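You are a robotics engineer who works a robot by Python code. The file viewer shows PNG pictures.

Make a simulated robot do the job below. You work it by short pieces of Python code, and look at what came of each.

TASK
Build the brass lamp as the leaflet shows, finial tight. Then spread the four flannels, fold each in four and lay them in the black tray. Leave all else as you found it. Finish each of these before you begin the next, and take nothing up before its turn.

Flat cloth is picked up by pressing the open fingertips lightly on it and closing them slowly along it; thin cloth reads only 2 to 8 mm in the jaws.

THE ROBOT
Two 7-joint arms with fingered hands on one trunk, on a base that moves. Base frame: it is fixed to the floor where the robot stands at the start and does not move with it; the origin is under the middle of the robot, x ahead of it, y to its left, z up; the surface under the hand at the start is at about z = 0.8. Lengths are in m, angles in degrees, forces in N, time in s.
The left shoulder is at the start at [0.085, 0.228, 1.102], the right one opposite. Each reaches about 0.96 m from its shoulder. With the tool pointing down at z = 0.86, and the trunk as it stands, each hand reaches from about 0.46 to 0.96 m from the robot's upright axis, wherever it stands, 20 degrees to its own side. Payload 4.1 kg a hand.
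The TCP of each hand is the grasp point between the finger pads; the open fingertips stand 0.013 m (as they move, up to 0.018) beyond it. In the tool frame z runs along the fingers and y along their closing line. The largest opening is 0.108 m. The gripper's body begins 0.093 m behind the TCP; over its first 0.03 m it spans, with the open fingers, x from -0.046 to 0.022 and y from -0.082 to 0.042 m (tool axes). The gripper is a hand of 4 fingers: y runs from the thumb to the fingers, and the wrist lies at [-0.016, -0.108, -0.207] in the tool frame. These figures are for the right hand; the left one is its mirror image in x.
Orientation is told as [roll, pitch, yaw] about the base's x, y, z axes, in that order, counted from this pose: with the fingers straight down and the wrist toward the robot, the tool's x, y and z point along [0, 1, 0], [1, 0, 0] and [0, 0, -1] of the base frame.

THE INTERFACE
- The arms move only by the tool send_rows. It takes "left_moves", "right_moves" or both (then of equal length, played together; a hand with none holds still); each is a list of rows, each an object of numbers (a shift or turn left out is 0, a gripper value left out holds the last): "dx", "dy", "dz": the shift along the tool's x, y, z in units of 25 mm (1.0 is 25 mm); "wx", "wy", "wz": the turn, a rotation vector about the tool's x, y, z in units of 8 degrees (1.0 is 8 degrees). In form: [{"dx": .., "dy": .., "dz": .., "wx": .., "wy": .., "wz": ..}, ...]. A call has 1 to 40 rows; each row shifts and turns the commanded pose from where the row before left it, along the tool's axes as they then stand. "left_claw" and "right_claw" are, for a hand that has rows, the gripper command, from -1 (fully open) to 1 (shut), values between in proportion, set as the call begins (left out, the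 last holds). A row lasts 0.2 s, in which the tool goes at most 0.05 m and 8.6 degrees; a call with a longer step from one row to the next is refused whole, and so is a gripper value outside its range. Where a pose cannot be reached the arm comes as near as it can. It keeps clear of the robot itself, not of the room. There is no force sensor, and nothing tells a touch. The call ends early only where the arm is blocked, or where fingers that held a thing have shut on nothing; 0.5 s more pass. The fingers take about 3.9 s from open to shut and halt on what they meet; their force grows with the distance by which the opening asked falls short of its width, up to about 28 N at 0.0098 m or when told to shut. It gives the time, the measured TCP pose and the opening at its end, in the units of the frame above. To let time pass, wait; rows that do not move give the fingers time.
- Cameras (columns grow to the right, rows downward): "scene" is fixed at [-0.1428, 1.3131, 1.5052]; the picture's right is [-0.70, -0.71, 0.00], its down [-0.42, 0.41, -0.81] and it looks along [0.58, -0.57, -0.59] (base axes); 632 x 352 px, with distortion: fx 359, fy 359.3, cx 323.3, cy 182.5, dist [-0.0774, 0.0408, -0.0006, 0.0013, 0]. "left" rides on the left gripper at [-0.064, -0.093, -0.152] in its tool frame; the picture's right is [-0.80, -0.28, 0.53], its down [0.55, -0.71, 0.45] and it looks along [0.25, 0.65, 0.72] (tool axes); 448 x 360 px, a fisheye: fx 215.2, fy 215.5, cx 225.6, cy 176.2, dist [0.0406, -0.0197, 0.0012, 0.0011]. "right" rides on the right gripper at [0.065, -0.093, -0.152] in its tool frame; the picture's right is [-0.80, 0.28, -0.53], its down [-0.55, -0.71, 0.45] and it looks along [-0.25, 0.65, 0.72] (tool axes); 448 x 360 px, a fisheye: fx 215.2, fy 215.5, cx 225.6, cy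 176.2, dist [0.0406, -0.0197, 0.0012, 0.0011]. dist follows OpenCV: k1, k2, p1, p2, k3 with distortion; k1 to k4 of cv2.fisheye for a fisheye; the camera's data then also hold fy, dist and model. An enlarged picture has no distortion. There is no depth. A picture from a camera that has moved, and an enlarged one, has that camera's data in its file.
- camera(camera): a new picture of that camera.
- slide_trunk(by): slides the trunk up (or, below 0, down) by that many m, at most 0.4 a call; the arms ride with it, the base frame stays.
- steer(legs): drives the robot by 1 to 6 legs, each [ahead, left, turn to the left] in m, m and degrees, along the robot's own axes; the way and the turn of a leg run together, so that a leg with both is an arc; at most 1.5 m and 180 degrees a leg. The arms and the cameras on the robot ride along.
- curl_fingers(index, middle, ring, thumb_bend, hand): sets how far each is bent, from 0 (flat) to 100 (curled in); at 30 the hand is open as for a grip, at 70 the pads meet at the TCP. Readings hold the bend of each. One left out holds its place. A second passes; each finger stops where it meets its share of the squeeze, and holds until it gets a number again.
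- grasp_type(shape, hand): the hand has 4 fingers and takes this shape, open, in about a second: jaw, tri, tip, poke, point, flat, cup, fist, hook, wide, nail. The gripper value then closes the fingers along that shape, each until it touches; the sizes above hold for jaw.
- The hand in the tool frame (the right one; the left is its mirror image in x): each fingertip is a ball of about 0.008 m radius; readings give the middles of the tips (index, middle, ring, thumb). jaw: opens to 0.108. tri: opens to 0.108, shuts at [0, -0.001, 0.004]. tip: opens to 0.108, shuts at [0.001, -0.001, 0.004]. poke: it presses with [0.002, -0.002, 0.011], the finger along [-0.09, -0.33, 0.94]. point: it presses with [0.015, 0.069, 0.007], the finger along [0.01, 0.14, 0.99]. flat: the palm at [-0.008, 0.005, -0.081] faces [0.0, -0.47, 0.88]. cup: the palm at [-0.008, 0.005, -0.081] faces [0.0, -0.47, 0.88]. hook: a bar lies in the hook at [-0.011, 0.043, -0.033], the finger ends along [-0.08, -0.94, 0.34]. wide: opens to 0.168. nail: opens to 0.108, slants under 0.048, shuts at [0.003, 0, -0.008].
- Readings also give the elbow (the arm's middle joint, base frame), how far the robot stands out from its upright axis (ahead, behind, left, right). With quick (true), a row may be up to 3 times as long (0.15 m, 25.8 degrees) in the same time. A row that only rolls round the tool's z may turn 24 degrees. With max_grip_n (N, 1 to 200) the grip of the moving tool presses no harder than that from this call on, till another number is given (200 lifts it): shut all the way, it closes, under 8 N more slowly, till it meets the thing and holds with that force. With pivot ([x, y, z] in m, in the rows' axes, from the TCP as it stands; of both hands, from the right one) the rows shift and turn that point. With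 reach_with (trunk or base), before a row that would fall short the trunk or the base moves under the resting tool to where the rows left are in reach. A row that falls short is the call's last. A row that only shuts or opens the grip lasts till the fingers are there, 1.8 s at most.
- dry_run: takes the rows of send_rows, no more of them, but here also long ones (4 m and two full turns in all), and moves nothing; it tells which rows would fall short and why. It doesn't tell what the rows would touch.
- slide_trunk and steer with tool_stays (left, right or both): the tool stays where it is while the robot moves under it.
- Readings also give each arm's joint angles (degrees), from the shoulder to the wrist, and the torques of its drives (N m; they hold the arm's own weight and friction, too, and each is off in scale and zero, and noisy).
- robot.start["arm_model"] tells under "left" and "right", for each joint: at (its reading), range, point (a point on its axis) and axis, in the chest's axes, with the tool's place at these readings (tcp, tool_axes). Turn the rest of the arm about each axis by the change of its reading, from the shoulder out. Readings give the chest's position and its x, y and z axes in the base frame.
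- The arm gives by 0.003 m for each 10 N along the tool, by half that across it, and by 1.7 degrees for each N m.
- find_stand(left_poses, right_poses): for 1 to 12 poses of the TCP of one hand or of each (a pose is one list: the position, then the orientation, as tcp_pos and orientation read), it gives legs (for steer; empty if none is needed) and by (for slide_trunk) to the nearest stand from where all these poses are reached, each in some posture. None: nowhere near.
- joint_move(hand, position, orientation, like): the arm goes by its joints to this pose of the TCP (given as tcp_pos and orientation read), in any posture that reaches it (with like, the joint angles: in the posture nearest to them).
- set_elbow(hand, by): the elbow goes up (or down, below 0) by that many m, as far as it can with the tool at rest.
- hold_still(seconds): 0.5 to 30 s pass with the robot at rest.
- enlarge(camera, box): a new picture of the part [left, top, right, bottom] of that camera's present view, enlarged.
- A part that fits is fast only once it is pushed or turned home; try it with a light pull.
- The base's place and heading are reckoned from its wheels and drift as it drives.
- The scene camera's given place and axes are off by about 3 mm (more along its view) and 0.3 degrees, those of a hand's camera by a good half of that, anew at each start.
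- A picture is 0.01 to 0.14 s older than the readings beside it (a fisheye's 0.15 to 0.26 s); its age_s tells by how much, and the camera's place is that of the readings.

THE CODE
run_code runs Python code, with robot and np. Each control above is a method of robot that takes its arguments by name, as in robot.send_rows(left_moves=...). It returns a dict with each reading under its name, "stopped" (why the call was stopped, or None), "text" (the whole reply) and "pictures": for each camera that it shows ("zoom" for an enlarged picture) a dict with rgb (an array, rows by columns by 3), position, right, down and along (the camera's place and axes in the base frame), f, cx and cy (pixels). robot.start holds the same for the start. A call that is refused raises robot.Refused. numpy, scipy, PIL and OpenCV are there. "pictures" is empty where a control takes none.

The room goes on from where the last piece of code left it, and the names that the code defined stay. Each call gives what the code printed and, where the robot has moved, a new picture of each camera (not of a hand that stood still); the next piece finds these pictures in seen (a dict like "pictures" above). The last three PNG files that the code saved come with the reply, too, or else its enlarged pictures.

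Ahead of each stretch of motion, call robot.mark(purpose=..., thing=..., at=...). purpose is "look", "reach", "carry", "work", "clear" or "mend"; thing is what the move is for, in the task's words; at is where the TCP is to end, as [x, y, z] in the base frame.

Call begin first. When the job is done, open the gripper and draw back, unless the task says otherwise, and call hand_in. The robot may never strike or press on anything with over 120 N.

Request:
begin()

```text
The code runs in /workdir/runs/start0.
time: 0.0
left_tcp_pos: [0.0993, 0.6514, 0.9116]
left_orientation: [-0.1, 0.1, 0.1]
left_width: 0.1076
left_shape: jaw
left_bend: [30.0, 30.0, 30.0, 30.0]
left_fingertips: [[-0.0092, 0.061, 0.0035], [0.0101, 0.0608, 0.0042], [0.0281, 0.0612, -0.0005], [0.0075, -0.0608, 0.0021]]
left_joint angles: [135.9, 75.5, 93.9, 102.2, -104.5, -83.9, -147.7]
left_joint torques: [2.58, -13.83, -5.27, -4.03, -0.16, -0.52, -0.11]
left_elbow: [0.208, 0.519, 1.321]
right_tcp_pos: [0.6311, 0.1167, 0.9796]
right_orientation: [0.0, 0.0, 0.0]
right_width: 0.1079
right_shape: jaw
right_bend: [30.0, 30.0, 30.0, 30.0]
right_fingertips: [[0.0093, 0.0608, 0.0036], [-0.01, 0.0624, 0.0036], [-0.0278, 0.0614, -0.0002], [-0.0072, -0.0618, 0.0021]]
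right_joint angles: [97.2, 23.8, -62.8, 80.5, -119.1, 92.3, -106.8]
right_joint torques: [23.14, 6.74, 10.17, -2.38, -0.02, -0.18, 0.05]
right_elbow: [0.47, -0.229, 1.154]
trunk travel left (down, up): [-0.573, 0.367]
robot x, y, heading: [-0.0001, 0.001, -0.0]
stands out: [0.71, 0.29, 0.77, 0.31]
chest position: [0.0033, 0.0026, 1.0656]
chest axes: [[1.0, 0.0, -0.0031], [0.0, 1.0, -0.0025], [0.0031, 0.0025, 1.0]]
at 0 s; pictures: scene, right, left
```

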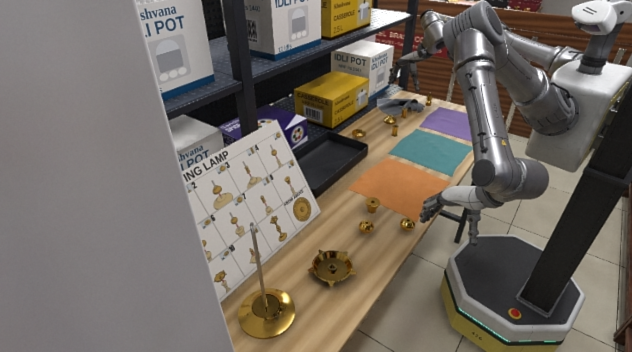

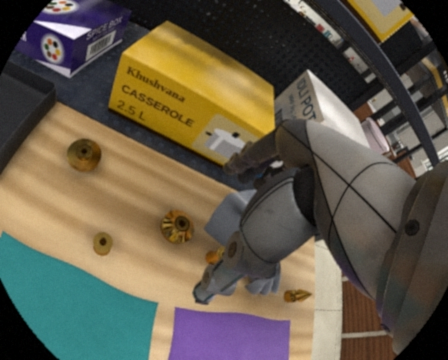

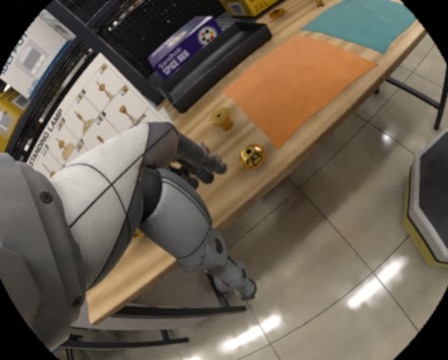

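```python
print(robot.start.keys())
print(robot.start['arm_model'])
for k,v in robot.start['pictures'].items():
    print(k,{a:b for a,b in v.items() if a!='rgb'})
z=robot.enlarge(camera='scene',box=[170,115,330,305])
print({a:b for a,b in z['pictures']['zoom'].items() if a!='rgb'}, z['pictures']['zoom']['rgb'].shape)
z=robot.enlarge(camera='scene',box=[220,180,440,350])
z=robot.enlarge(camera='scene',box=[300,80,490,200])
```

```text
dict_keys(['stopped', 'text', 'time', 'left_tcp_pos', 'left_orientation', 'left_width', 'left_shape', 'left_bend', 'left_fingertips', 'left_joint angles', 'left_joint torques', 'left_elbow', 'right_tcp_pos', 'right_orientation', 'right_width', 'right_shape', 'right_bend', 'right_fingertips', 'right_joint angles', 'right_joint torques', 'right_elbow', 'trunk travel left (down, up)', 'robot x, y, heading', 'stands out', 'chest position', 'chest axes', 'pictures', 'arm_model'])
{'left': {'at': [135.89, 75.46, 93.89, 102.23, -104.5, -83.91, -147.65], 'range': [[-66.0, 170.0], [-23.0, 147.0], [-147.0, 147.0], [2.0, 144.0], [-164.0, 164.0], [-115.0, 115.0], [-172.0, 172.0]], 'point': [[0.0667, 0.163, 0.0009], [0.0817, 0.2255, 0.0368], [0.1235, 0.3058, 0.1074], [0.204, 0.5153, 0.2574], [0.1477, 0.5977, 0.2107], [-0.0158, 0.6622, 0.0565], [0.0176, 0.6624, 0.0128]], 'axis': [[0.0009, -0.9546, -0.2979], [-0.7201, -0.2073, 0.6622], [-0.3641, -0.6995, -0.615], [-0.7586, -0.1604, 0.6316], [0.6053, -0.5325, 0.5917], [0.4236, 0.8448, 0.3269], [-0.606, -0.004, 0.7955]], 'slides': [False, False, False, False, False, False, False], 'tcp': [0.0936, 0.6469, -0.1499], 'tool_axes': [[-0.0024, 1.0, 0.0032], [1.0, 0.0024, 0.0052], [0.0052, 0.0032, -1.0]]}, 'right': {'at': [97.23, 23.85, -62.77, 80.51, -119.11, 92.3, -106.78], 'range': [[-66.0, 170.0], [-23.0, 147.0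], [-147.0, 147.0], [2.0, 144.0], [-164.0, 164.0], [-115.0, 115.0], [-172.0, 172.0]], 'point': [[0.0667, -0.1683, 0.0001], [0.0882, -0.2347, 0.0234], [0.2013, -0.2432, 0.0414], [0.4666, -0.2322, 0.0893], [0.5188, -0.1386, 0.1155], [0.5154, 0.0949, 0.125], [0.5488, 0.095, 0.0813]], 'axis': [[-0.0009, -0.9561, 0.2932], [0.1289, -0.2908, -0.9481], [0.9849, -0.0742, 0.1567], [-0.1676, -0.1778, 0.9697], [0.2058, 0.9556, 0.2108], [-0.7608, 0.2917, -0.5797], [0.6067, 0.0028, -0.7949]], 'slides': [False, False, False, False, False, False, False], 'tcp': [0.6249, 0.1119, -0.0812], 'tool_axes': [[0.0008, 1.0, 0.0041], [1.0, -0.0008, 0.0061], [0.0061, 0.0041, -1.0]]}}
scene {'position': array([-0.1428,  1.3131,  1.5052]), 'right': array([-0.6991, -0.715 ,  0.    ]), 'down': array([-0.4187,  0.4094, -0.8106]), 'along': array([ 0.5796, -0.5667, -0.5856]), 'f': 359.0, 'cx': 323.3, 'cy': 182.5, 'fy': 359.3, 'dist': array([-0.0774,  0.0408, -0.0006,  0.0013,  0.    ]), 'model': 'radial', 'age_s': 0.113}
right {'position': array([0.5384, 0.1816, 1.1315]), 'right': array([ 0.2828, -0.7987,  0.5311]), 'down': array([-0.707 , -0.5477, -0.4473]), 'along': array([ 0.6482, -0.249 , -0.7196]), 'f': 215.2, 'cx': 225.6, 'cy': 176.2, 'fy': 215.5, 'dist': array([ 0.0406, -0.0197,  0.0012,  0.0011]), 'model': 'fisheye', 'age_s': 0.234}
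left {'position': array([0.0071, 0.587 , 1.0632]), 'right': array([-0.2828, -0.7982, -0.5319]), 'down': array([-0.7079,  0.5478, -0.4459]), 'along': array([ 0.6473,  0.2504, -0.72  ]), 'f': 215.2, 'cx': 225.6, 'cy': 176.2, 'fy': 215.5, 'dist': array([ 0.0406, -0.0197,  0.0012,  0.0011]), 'model': 'fisheye', 'age_s': 0.183}
{'position': array([-0.1428,  1.3131,  1.5052]), 'right': array([-0.6991, -0.715 ,  0.    ]), 'down': array([-0.4187,  0.4094, -0.8106]), 'along': array([ 0.5796, -0.5667, -0.5856]), 'f': 650.8, 'cx': 452.0, 'cy': 124.1, 'age_s': 0.113} (351, 632, 3)
at 0 s; pictures: 002_zoom.png, 003_zoom.png, 004_zoom.png
```

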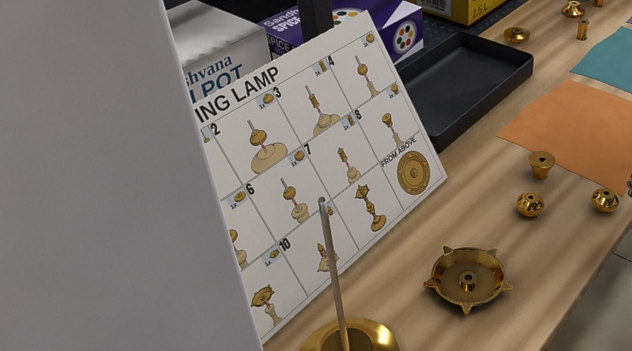

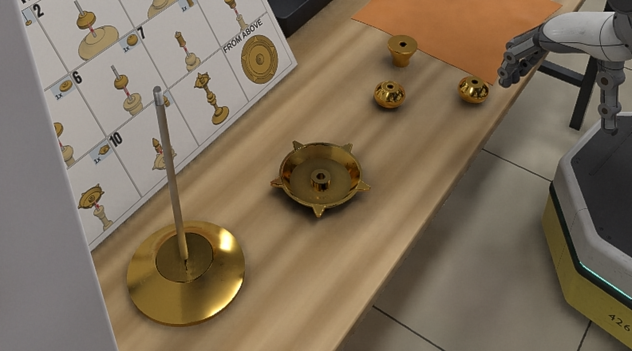

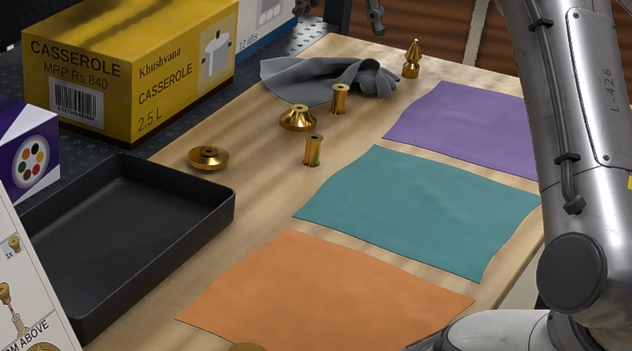

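```python
from PIL import Image
import cv2
def zoom(cam,box,name=None,up=1):
    z=robot.enlarge(camera=cam,box=box)['pictures']['zoom']
    if name:
        im=Image.fromarray(z['rgb'])
        if up!=1: im=im.resize((int(im.width*up),int(im.height*up)),Image.LANCZOS)
        im.save(name+'.png')
    return z
a=zoom('scene',[180,140,290,210],'a',2)
b=zoom('scene',[180,190,300,262],'b',2)
c=zoom('left',[0,30,180,180],'c',2.5)
```

```text
at 0 s; pictures: a.png, b.png, c.png
```

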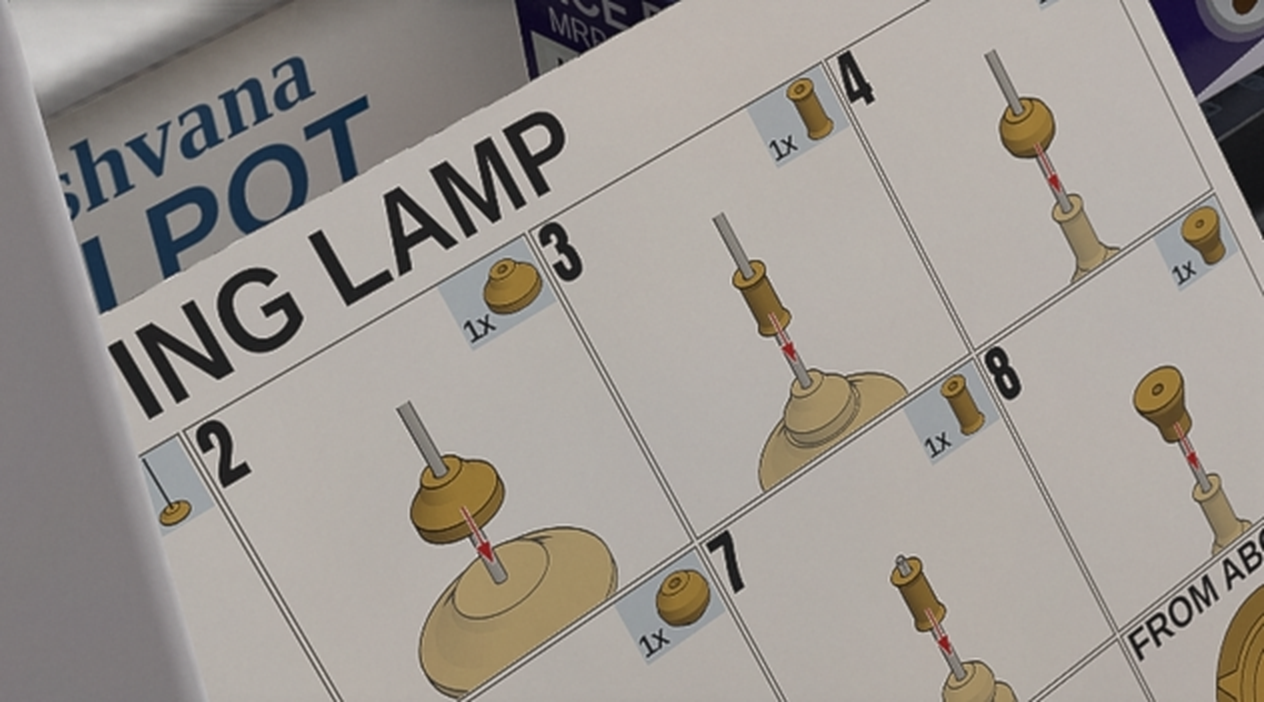

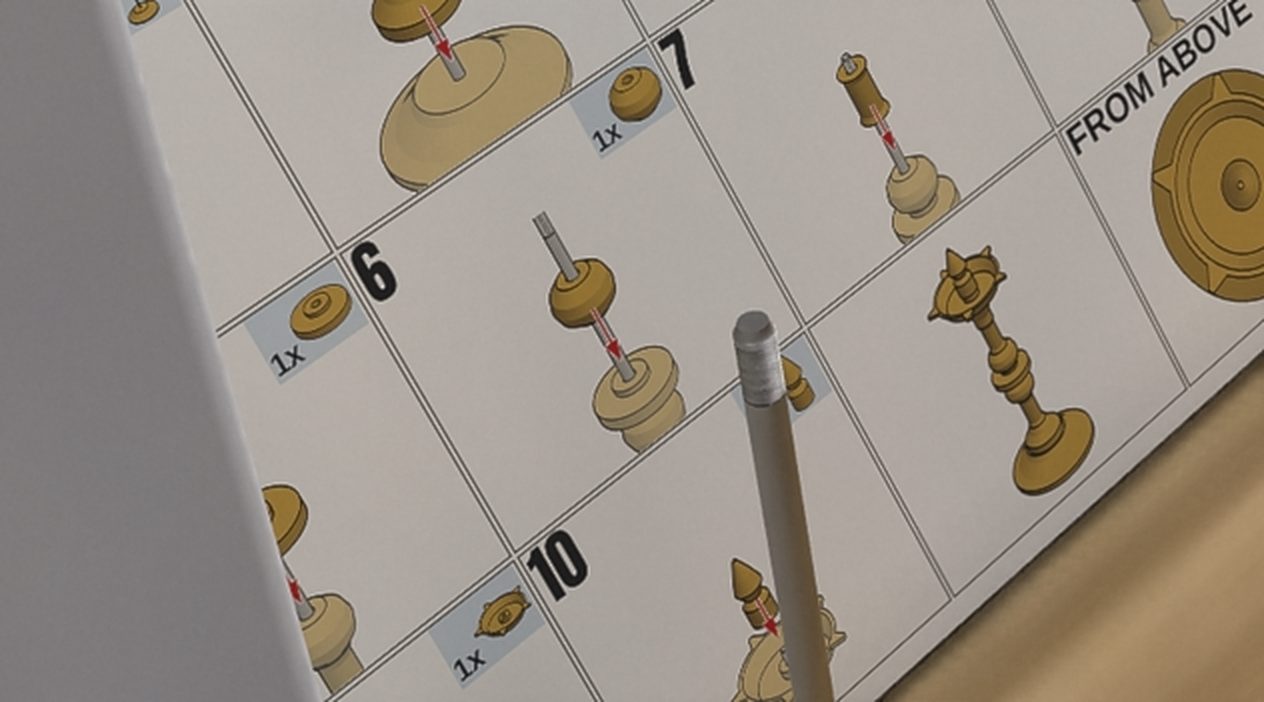

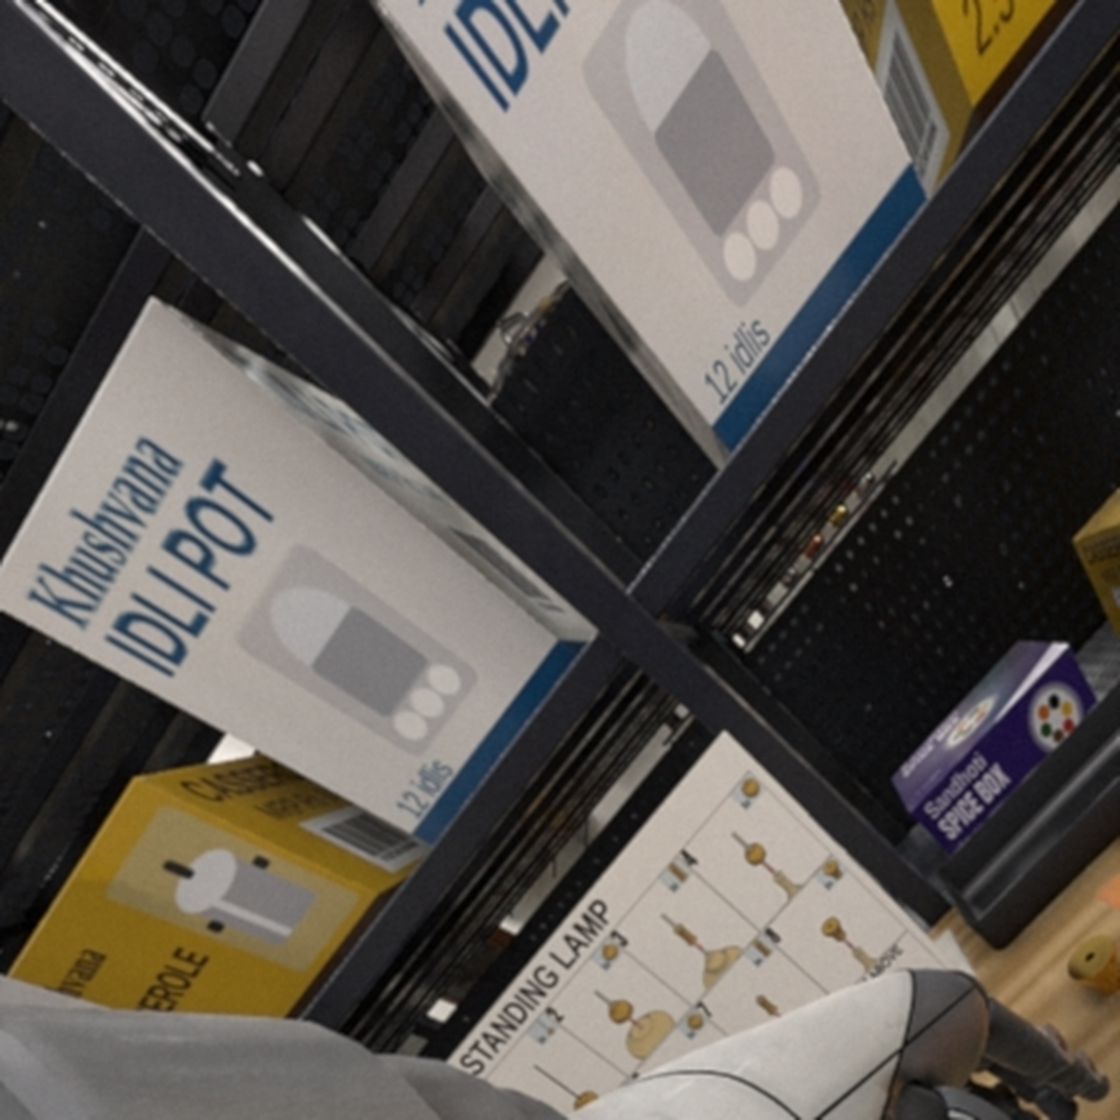

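```python
a=zoom('scene',[235,118,325,178],'a',2)
b=zoom('scene',[195,245,290,305],'b',2)
c=zoom('scene',[245,185,325,245],'c',2)
```

```text
at 0 s; pictures: a.png, b.png, c.png
```

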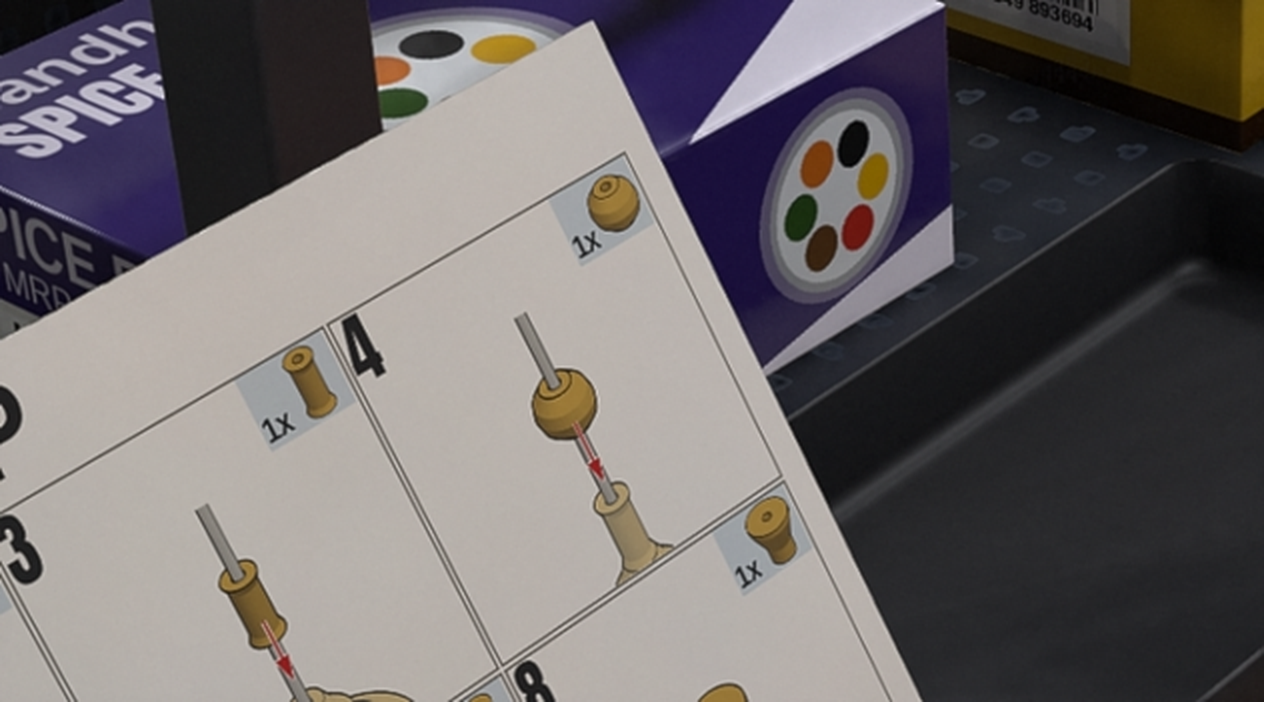

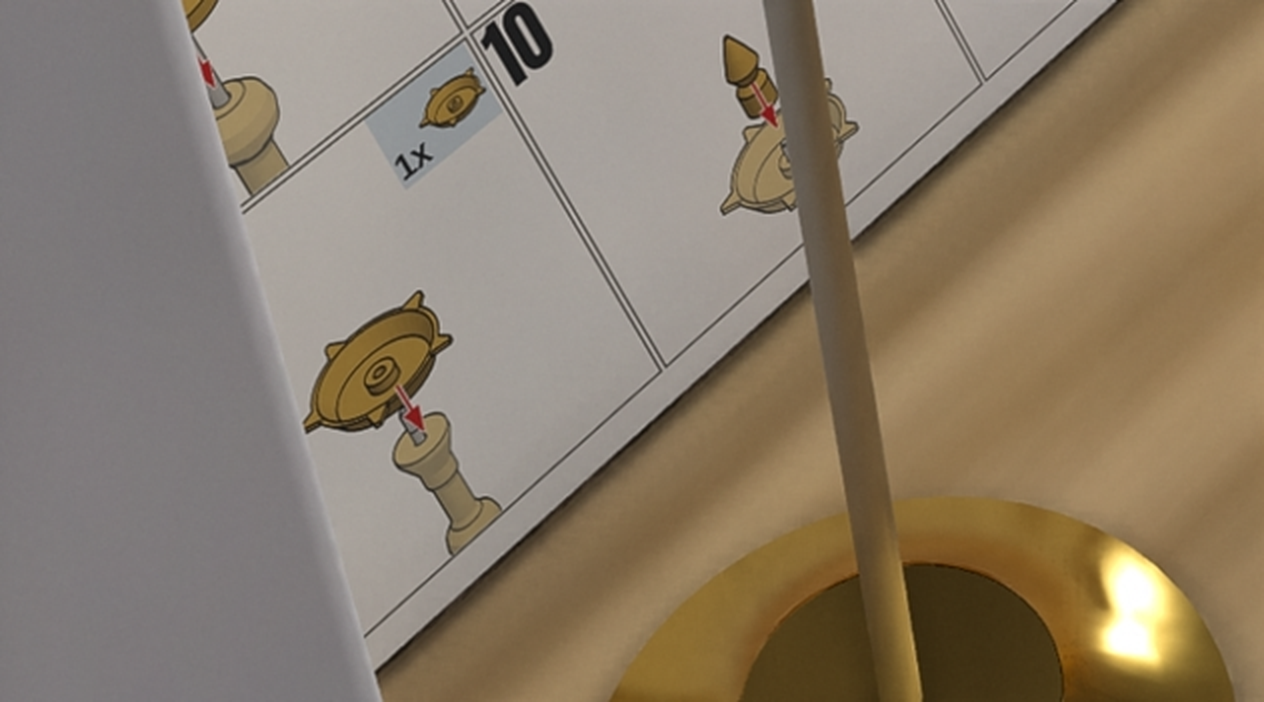

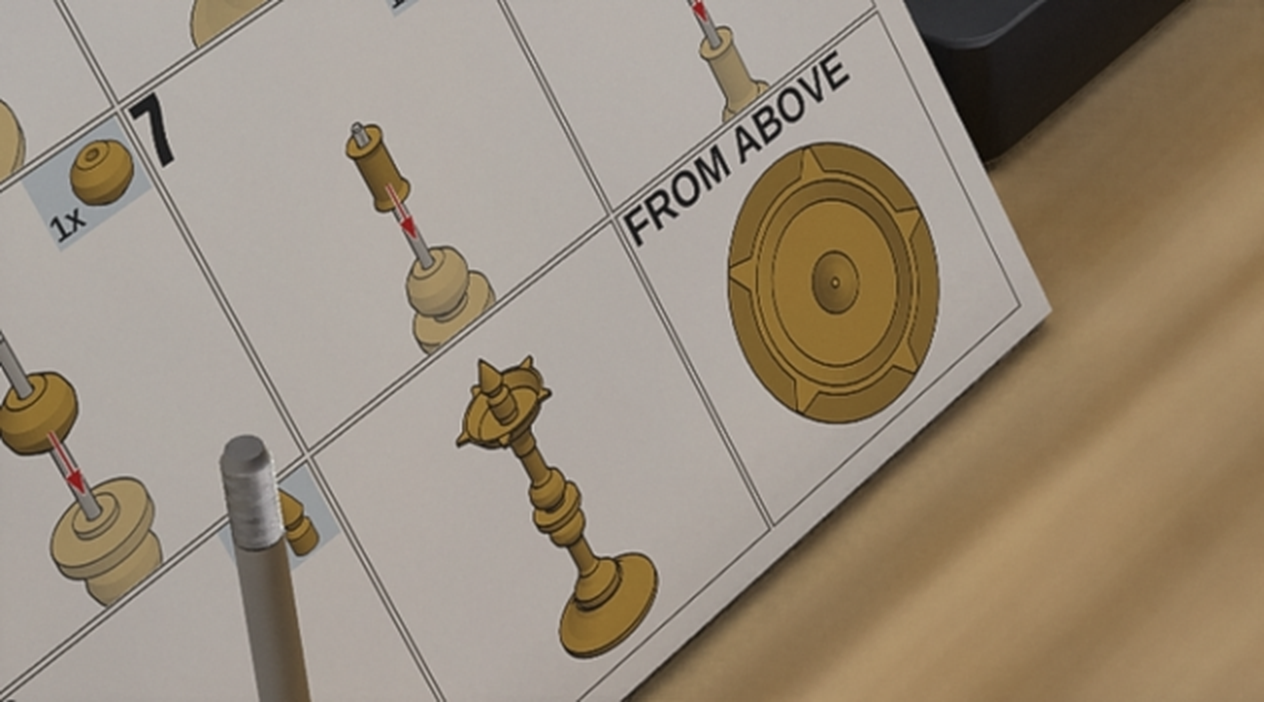

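```python
a=zoom('scene',[345,90,440,145],'a',2)
b=zoom('scene',[340,188,430,240],'b',2)
c=zoom('scene',[290,240,375,295],'c',2)
```

```text
at 0 s; pictures: a.png, b.png, c.png
```

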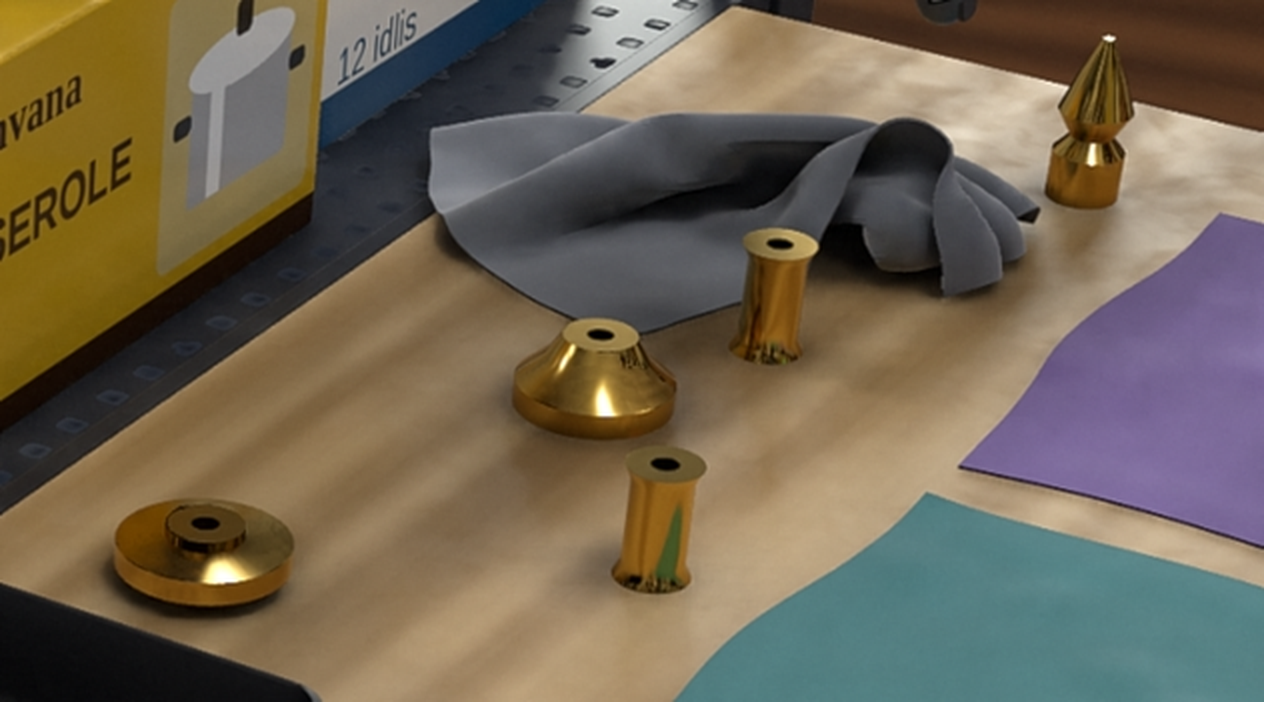

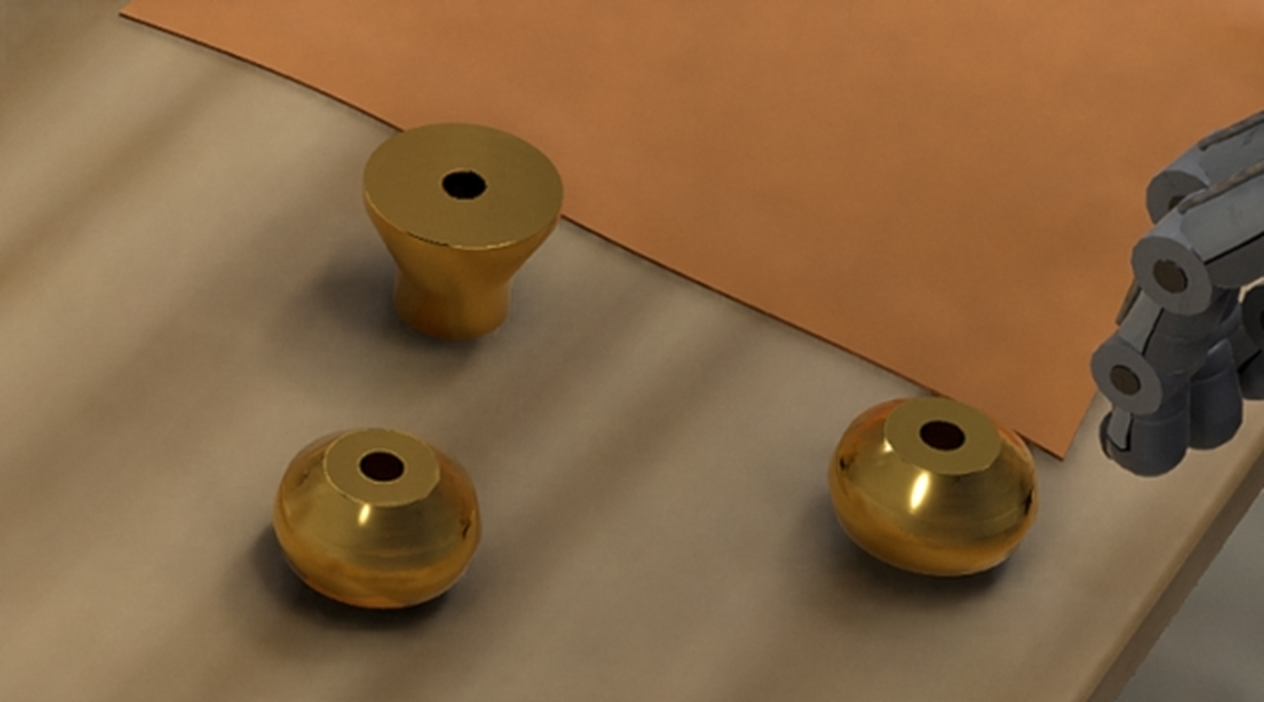

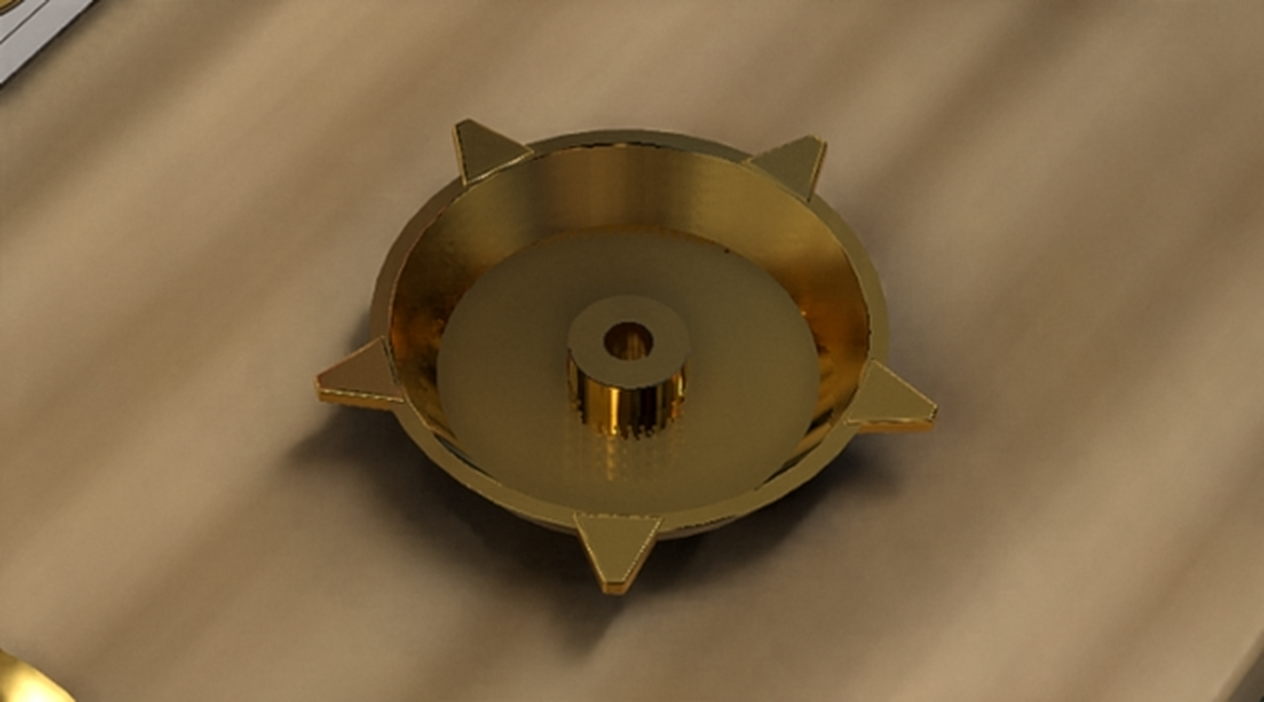

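```python
import numpy as np, cv2
from PIL import Image, ImageDraw
from scipy.spatial.transform import Rotation as Rot
np.set_printoptions(precision=4,suppress=True)
def camR(c):
    M=np.array([c['right'],c['down'],c['along']],float)
    U,_,Vt=np.linalg.svd(M); return U@Vt
def proj(c,P):
    P=np.atleast_2d(np.asarray(P,float))
    X=(P-np.array(c['position']))@camR(c).T
    f=c['f']; fy=c.get('fy',f); m=c.get('model')
    if m=='fisheye':
        r=np.hypot(X[:,0],X[:,1])+1e-12; th=np.arctan2(r,X[:,2]); k=c['dist']
        td=th*(1+k[0]*th**2+k[1]*th**4+k[2]*th**6+k[3]*th**8)
        x=X[:,0]/r*td; y=X[:,1]/r*td
    else:
        zz=np.where(X[:,2]>1e-4,X[:,2],1e-4)
        x=X[:,0]/zz; y=X[:,1]/zz
        if m=='radial':
            k1,k2,p1,p2,k3=c['dist']; r2=x*x+y*y; s=1+k1*r2+k2*r2**2+k3*r2**3
            x,y=x*s+2*p1*x*y+p2*(r2+2*x*x), y*s+p1*(r2+2*y*y)+2*p2*x*y
    return np.stack([f*x+c['cx'],fy*y+c['cy']],1)
def ray(c,u,v):
    f=c['f']; fy=c.get('fy',f); m=c.get('model')
    x=(u-c['cx'])/f; y=(v-c['cy'])/fy
    if m=='fisheye':
        td=np.hypot(x,y)+1e-12; th=td; k=c['dist']
        for _ in range(30): th=td/(1+k[0]*th**2+k[1]*th**4+k[2]*th**6+k[3]*th**8)
        d=np.array([x/td*np.sin(th),y/td*np.sin(th),np.cos(th)])
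    elif m=='radial':
        p=cv2.undistortPoints(np.array([[[x,y]]],float),np.eye(3),np.array(c['dist'],float))[0,0]
        d=np.array([p[0],p[1],1.])
    else: d=np.array([x,y,1.])
    d=camR(c).T@d
    return np.array(c['position'],float), d/np.linalg.norm(d)
def onz(c,u,v,z):
    o,d=ray(c,u,v); return o+d*(z-o[2])/d[2]
def tri(rays):
    A=np.zeros((3,3)); b=np.zeros(3)
    for o,d in rays:
        M=np.eye(3)-np.outer(d,d); A+=M; b+=M@o
    p=np.linalg.solve(A,b)
    return p,[float(np.linalg.norm(np.cross(p-o,d))) for o,d in rays]
def ortho(c,x0,x1,y0,y1,z,res=0.001,name=None,grid=0.1):
    # picture up = +x, picture left = +y
    xs=np.arange(x1,x0,-res); ys=np.arange(y1,y0,-res)
    Y,X=np.meshgrid(ys,xs)
    uv=proj(c,np.stack([X.ravel(),Y.ravel(),np.full(X.size,z)],1)).reshape(*X.shape,2).astype(np.float32)
    im=cv2.remap(c['rgb'],uv[...,0],uv[...,1],cv2.INTER_CUBIC)
    if name:
        o=im.copy()
        if grid:
            for gx in np.arange(np.ceil(x0/grid)*grid,x1,grid):
                r=int(round((x1-gx)/res)); o[r:r+1,::3]=(255,255,255); cv2.putText(o,'%.2f'%gx,(2,r-2),0,0.4,(255,255,0),1)
            for gy in np.arange(np.ceil(y0/grid)*grid,y1,grid):
                r=int(round((y1-gy)/res)); o[::3,r:r+1]=(255,255,255); cv2.putText(o,'%.2f'%gy,(r+2,12),0,0.4,(255,255,0),1)
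        Image.fromarray(o).save(name+'.png')
    return im
S0=robot.start['pictures']
ortho(S0['scene'],-0.3,1.2,-0.4,1.4,0.8,0.0015,'a')
ortho(S0['right'],0.2,1.2,-0.4,0.8,0.8,0.0012,'b')
ortho(S0['left'],-0.3,0.9,0.1,1.4,0.8,0.0012,'c')
```

```text
at 0 s; pictures: a.png, b.png, c.png
```

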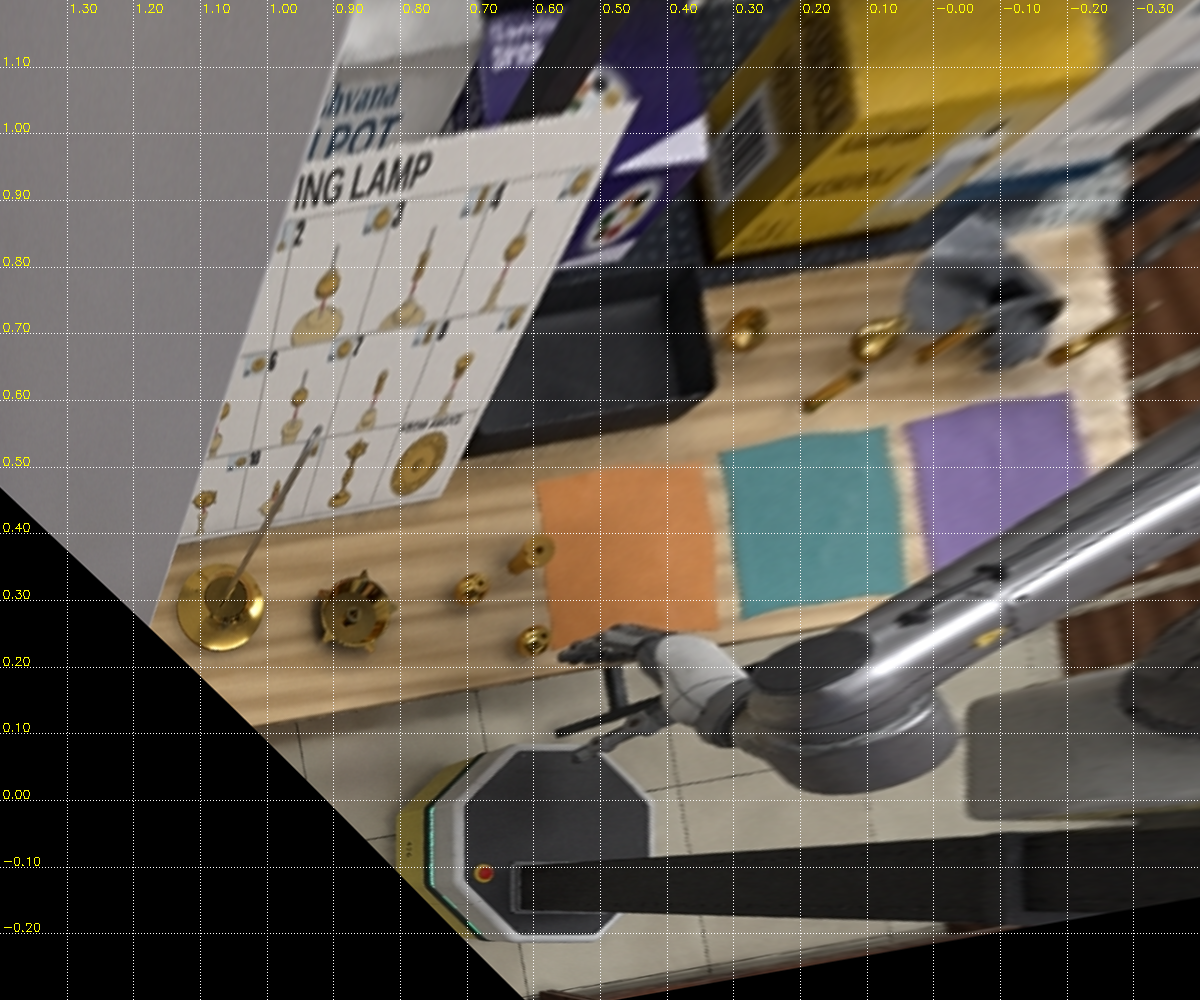

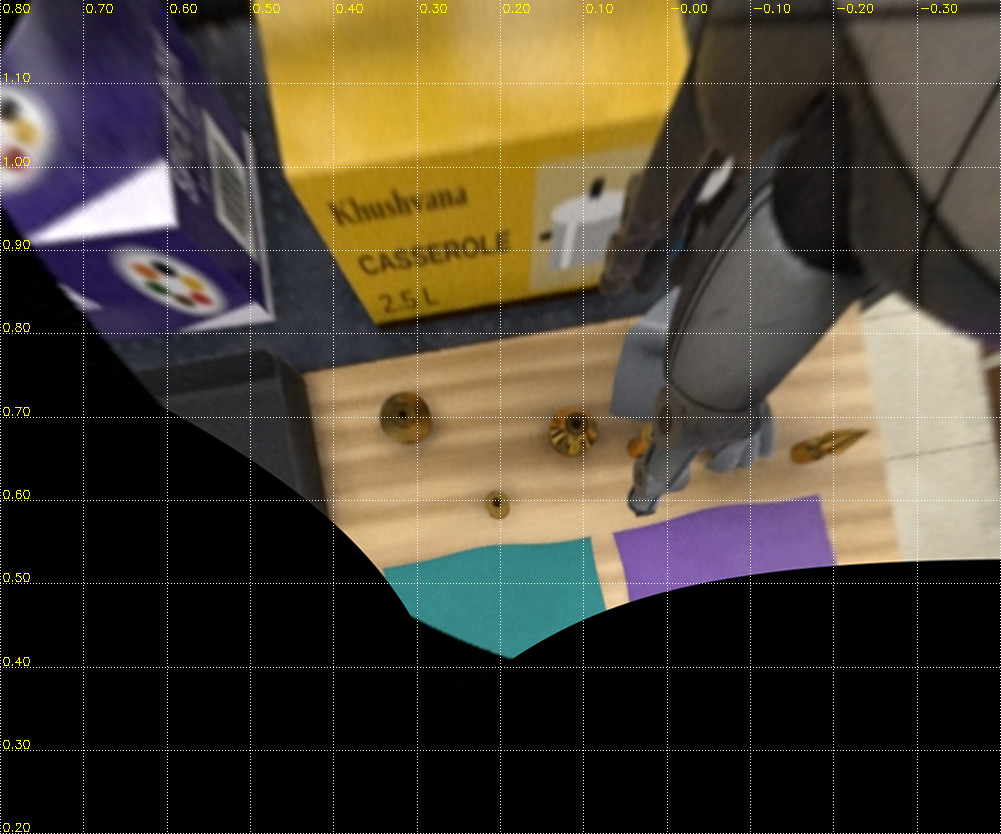

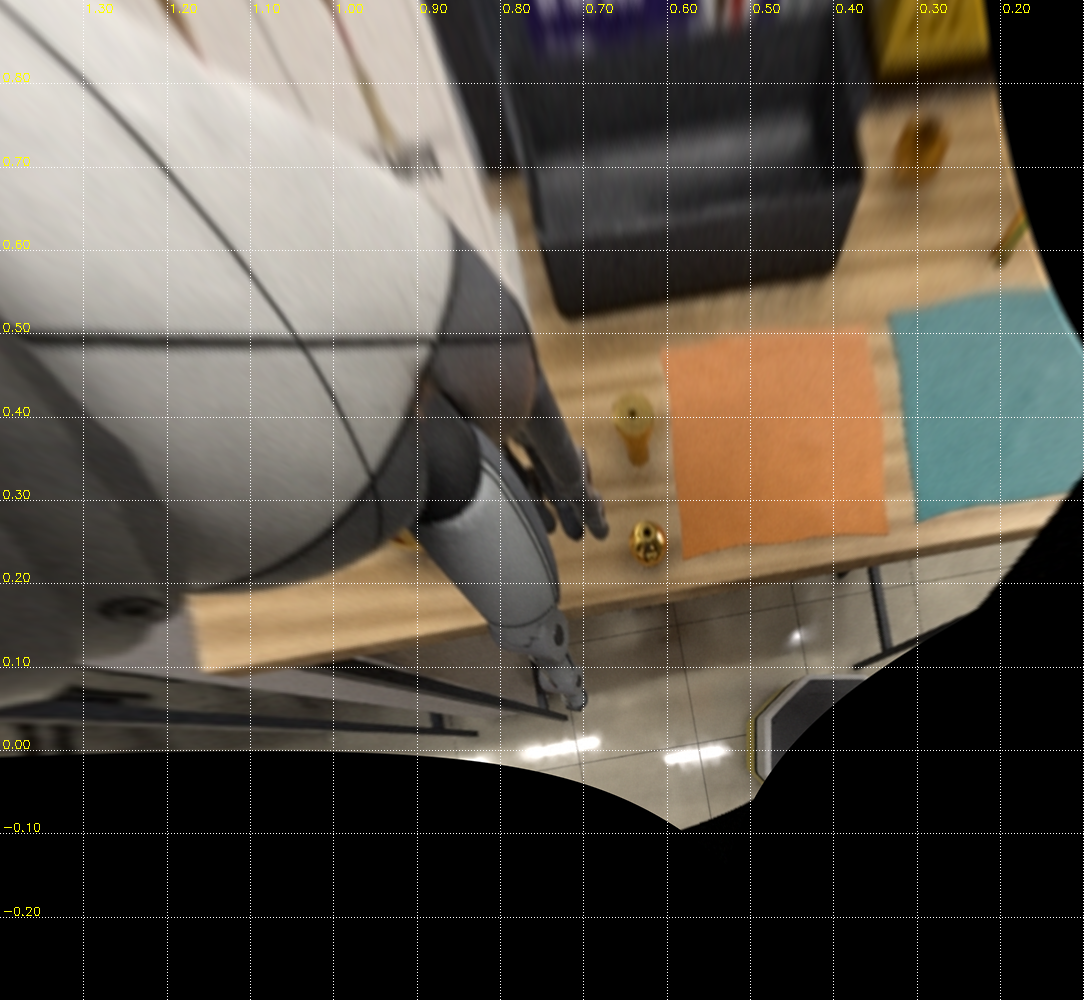

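```python
Z={}
Z['r1']=zoom('right',[55,125,235,270],'a',2.5)
Z['l1']=zoom('left',[195,90,295,185],'b',2.5)
Z['l2']=zoom('left',[40,200,260,360],'c',2.5)
for k in Z: print(Z[k]['rgb'].shape)
```

```text
(448, 448, 3)
(448, 448, 3)
(448, 448, 3)
at 0 s; pictures: a.png, b.png, c.png
```

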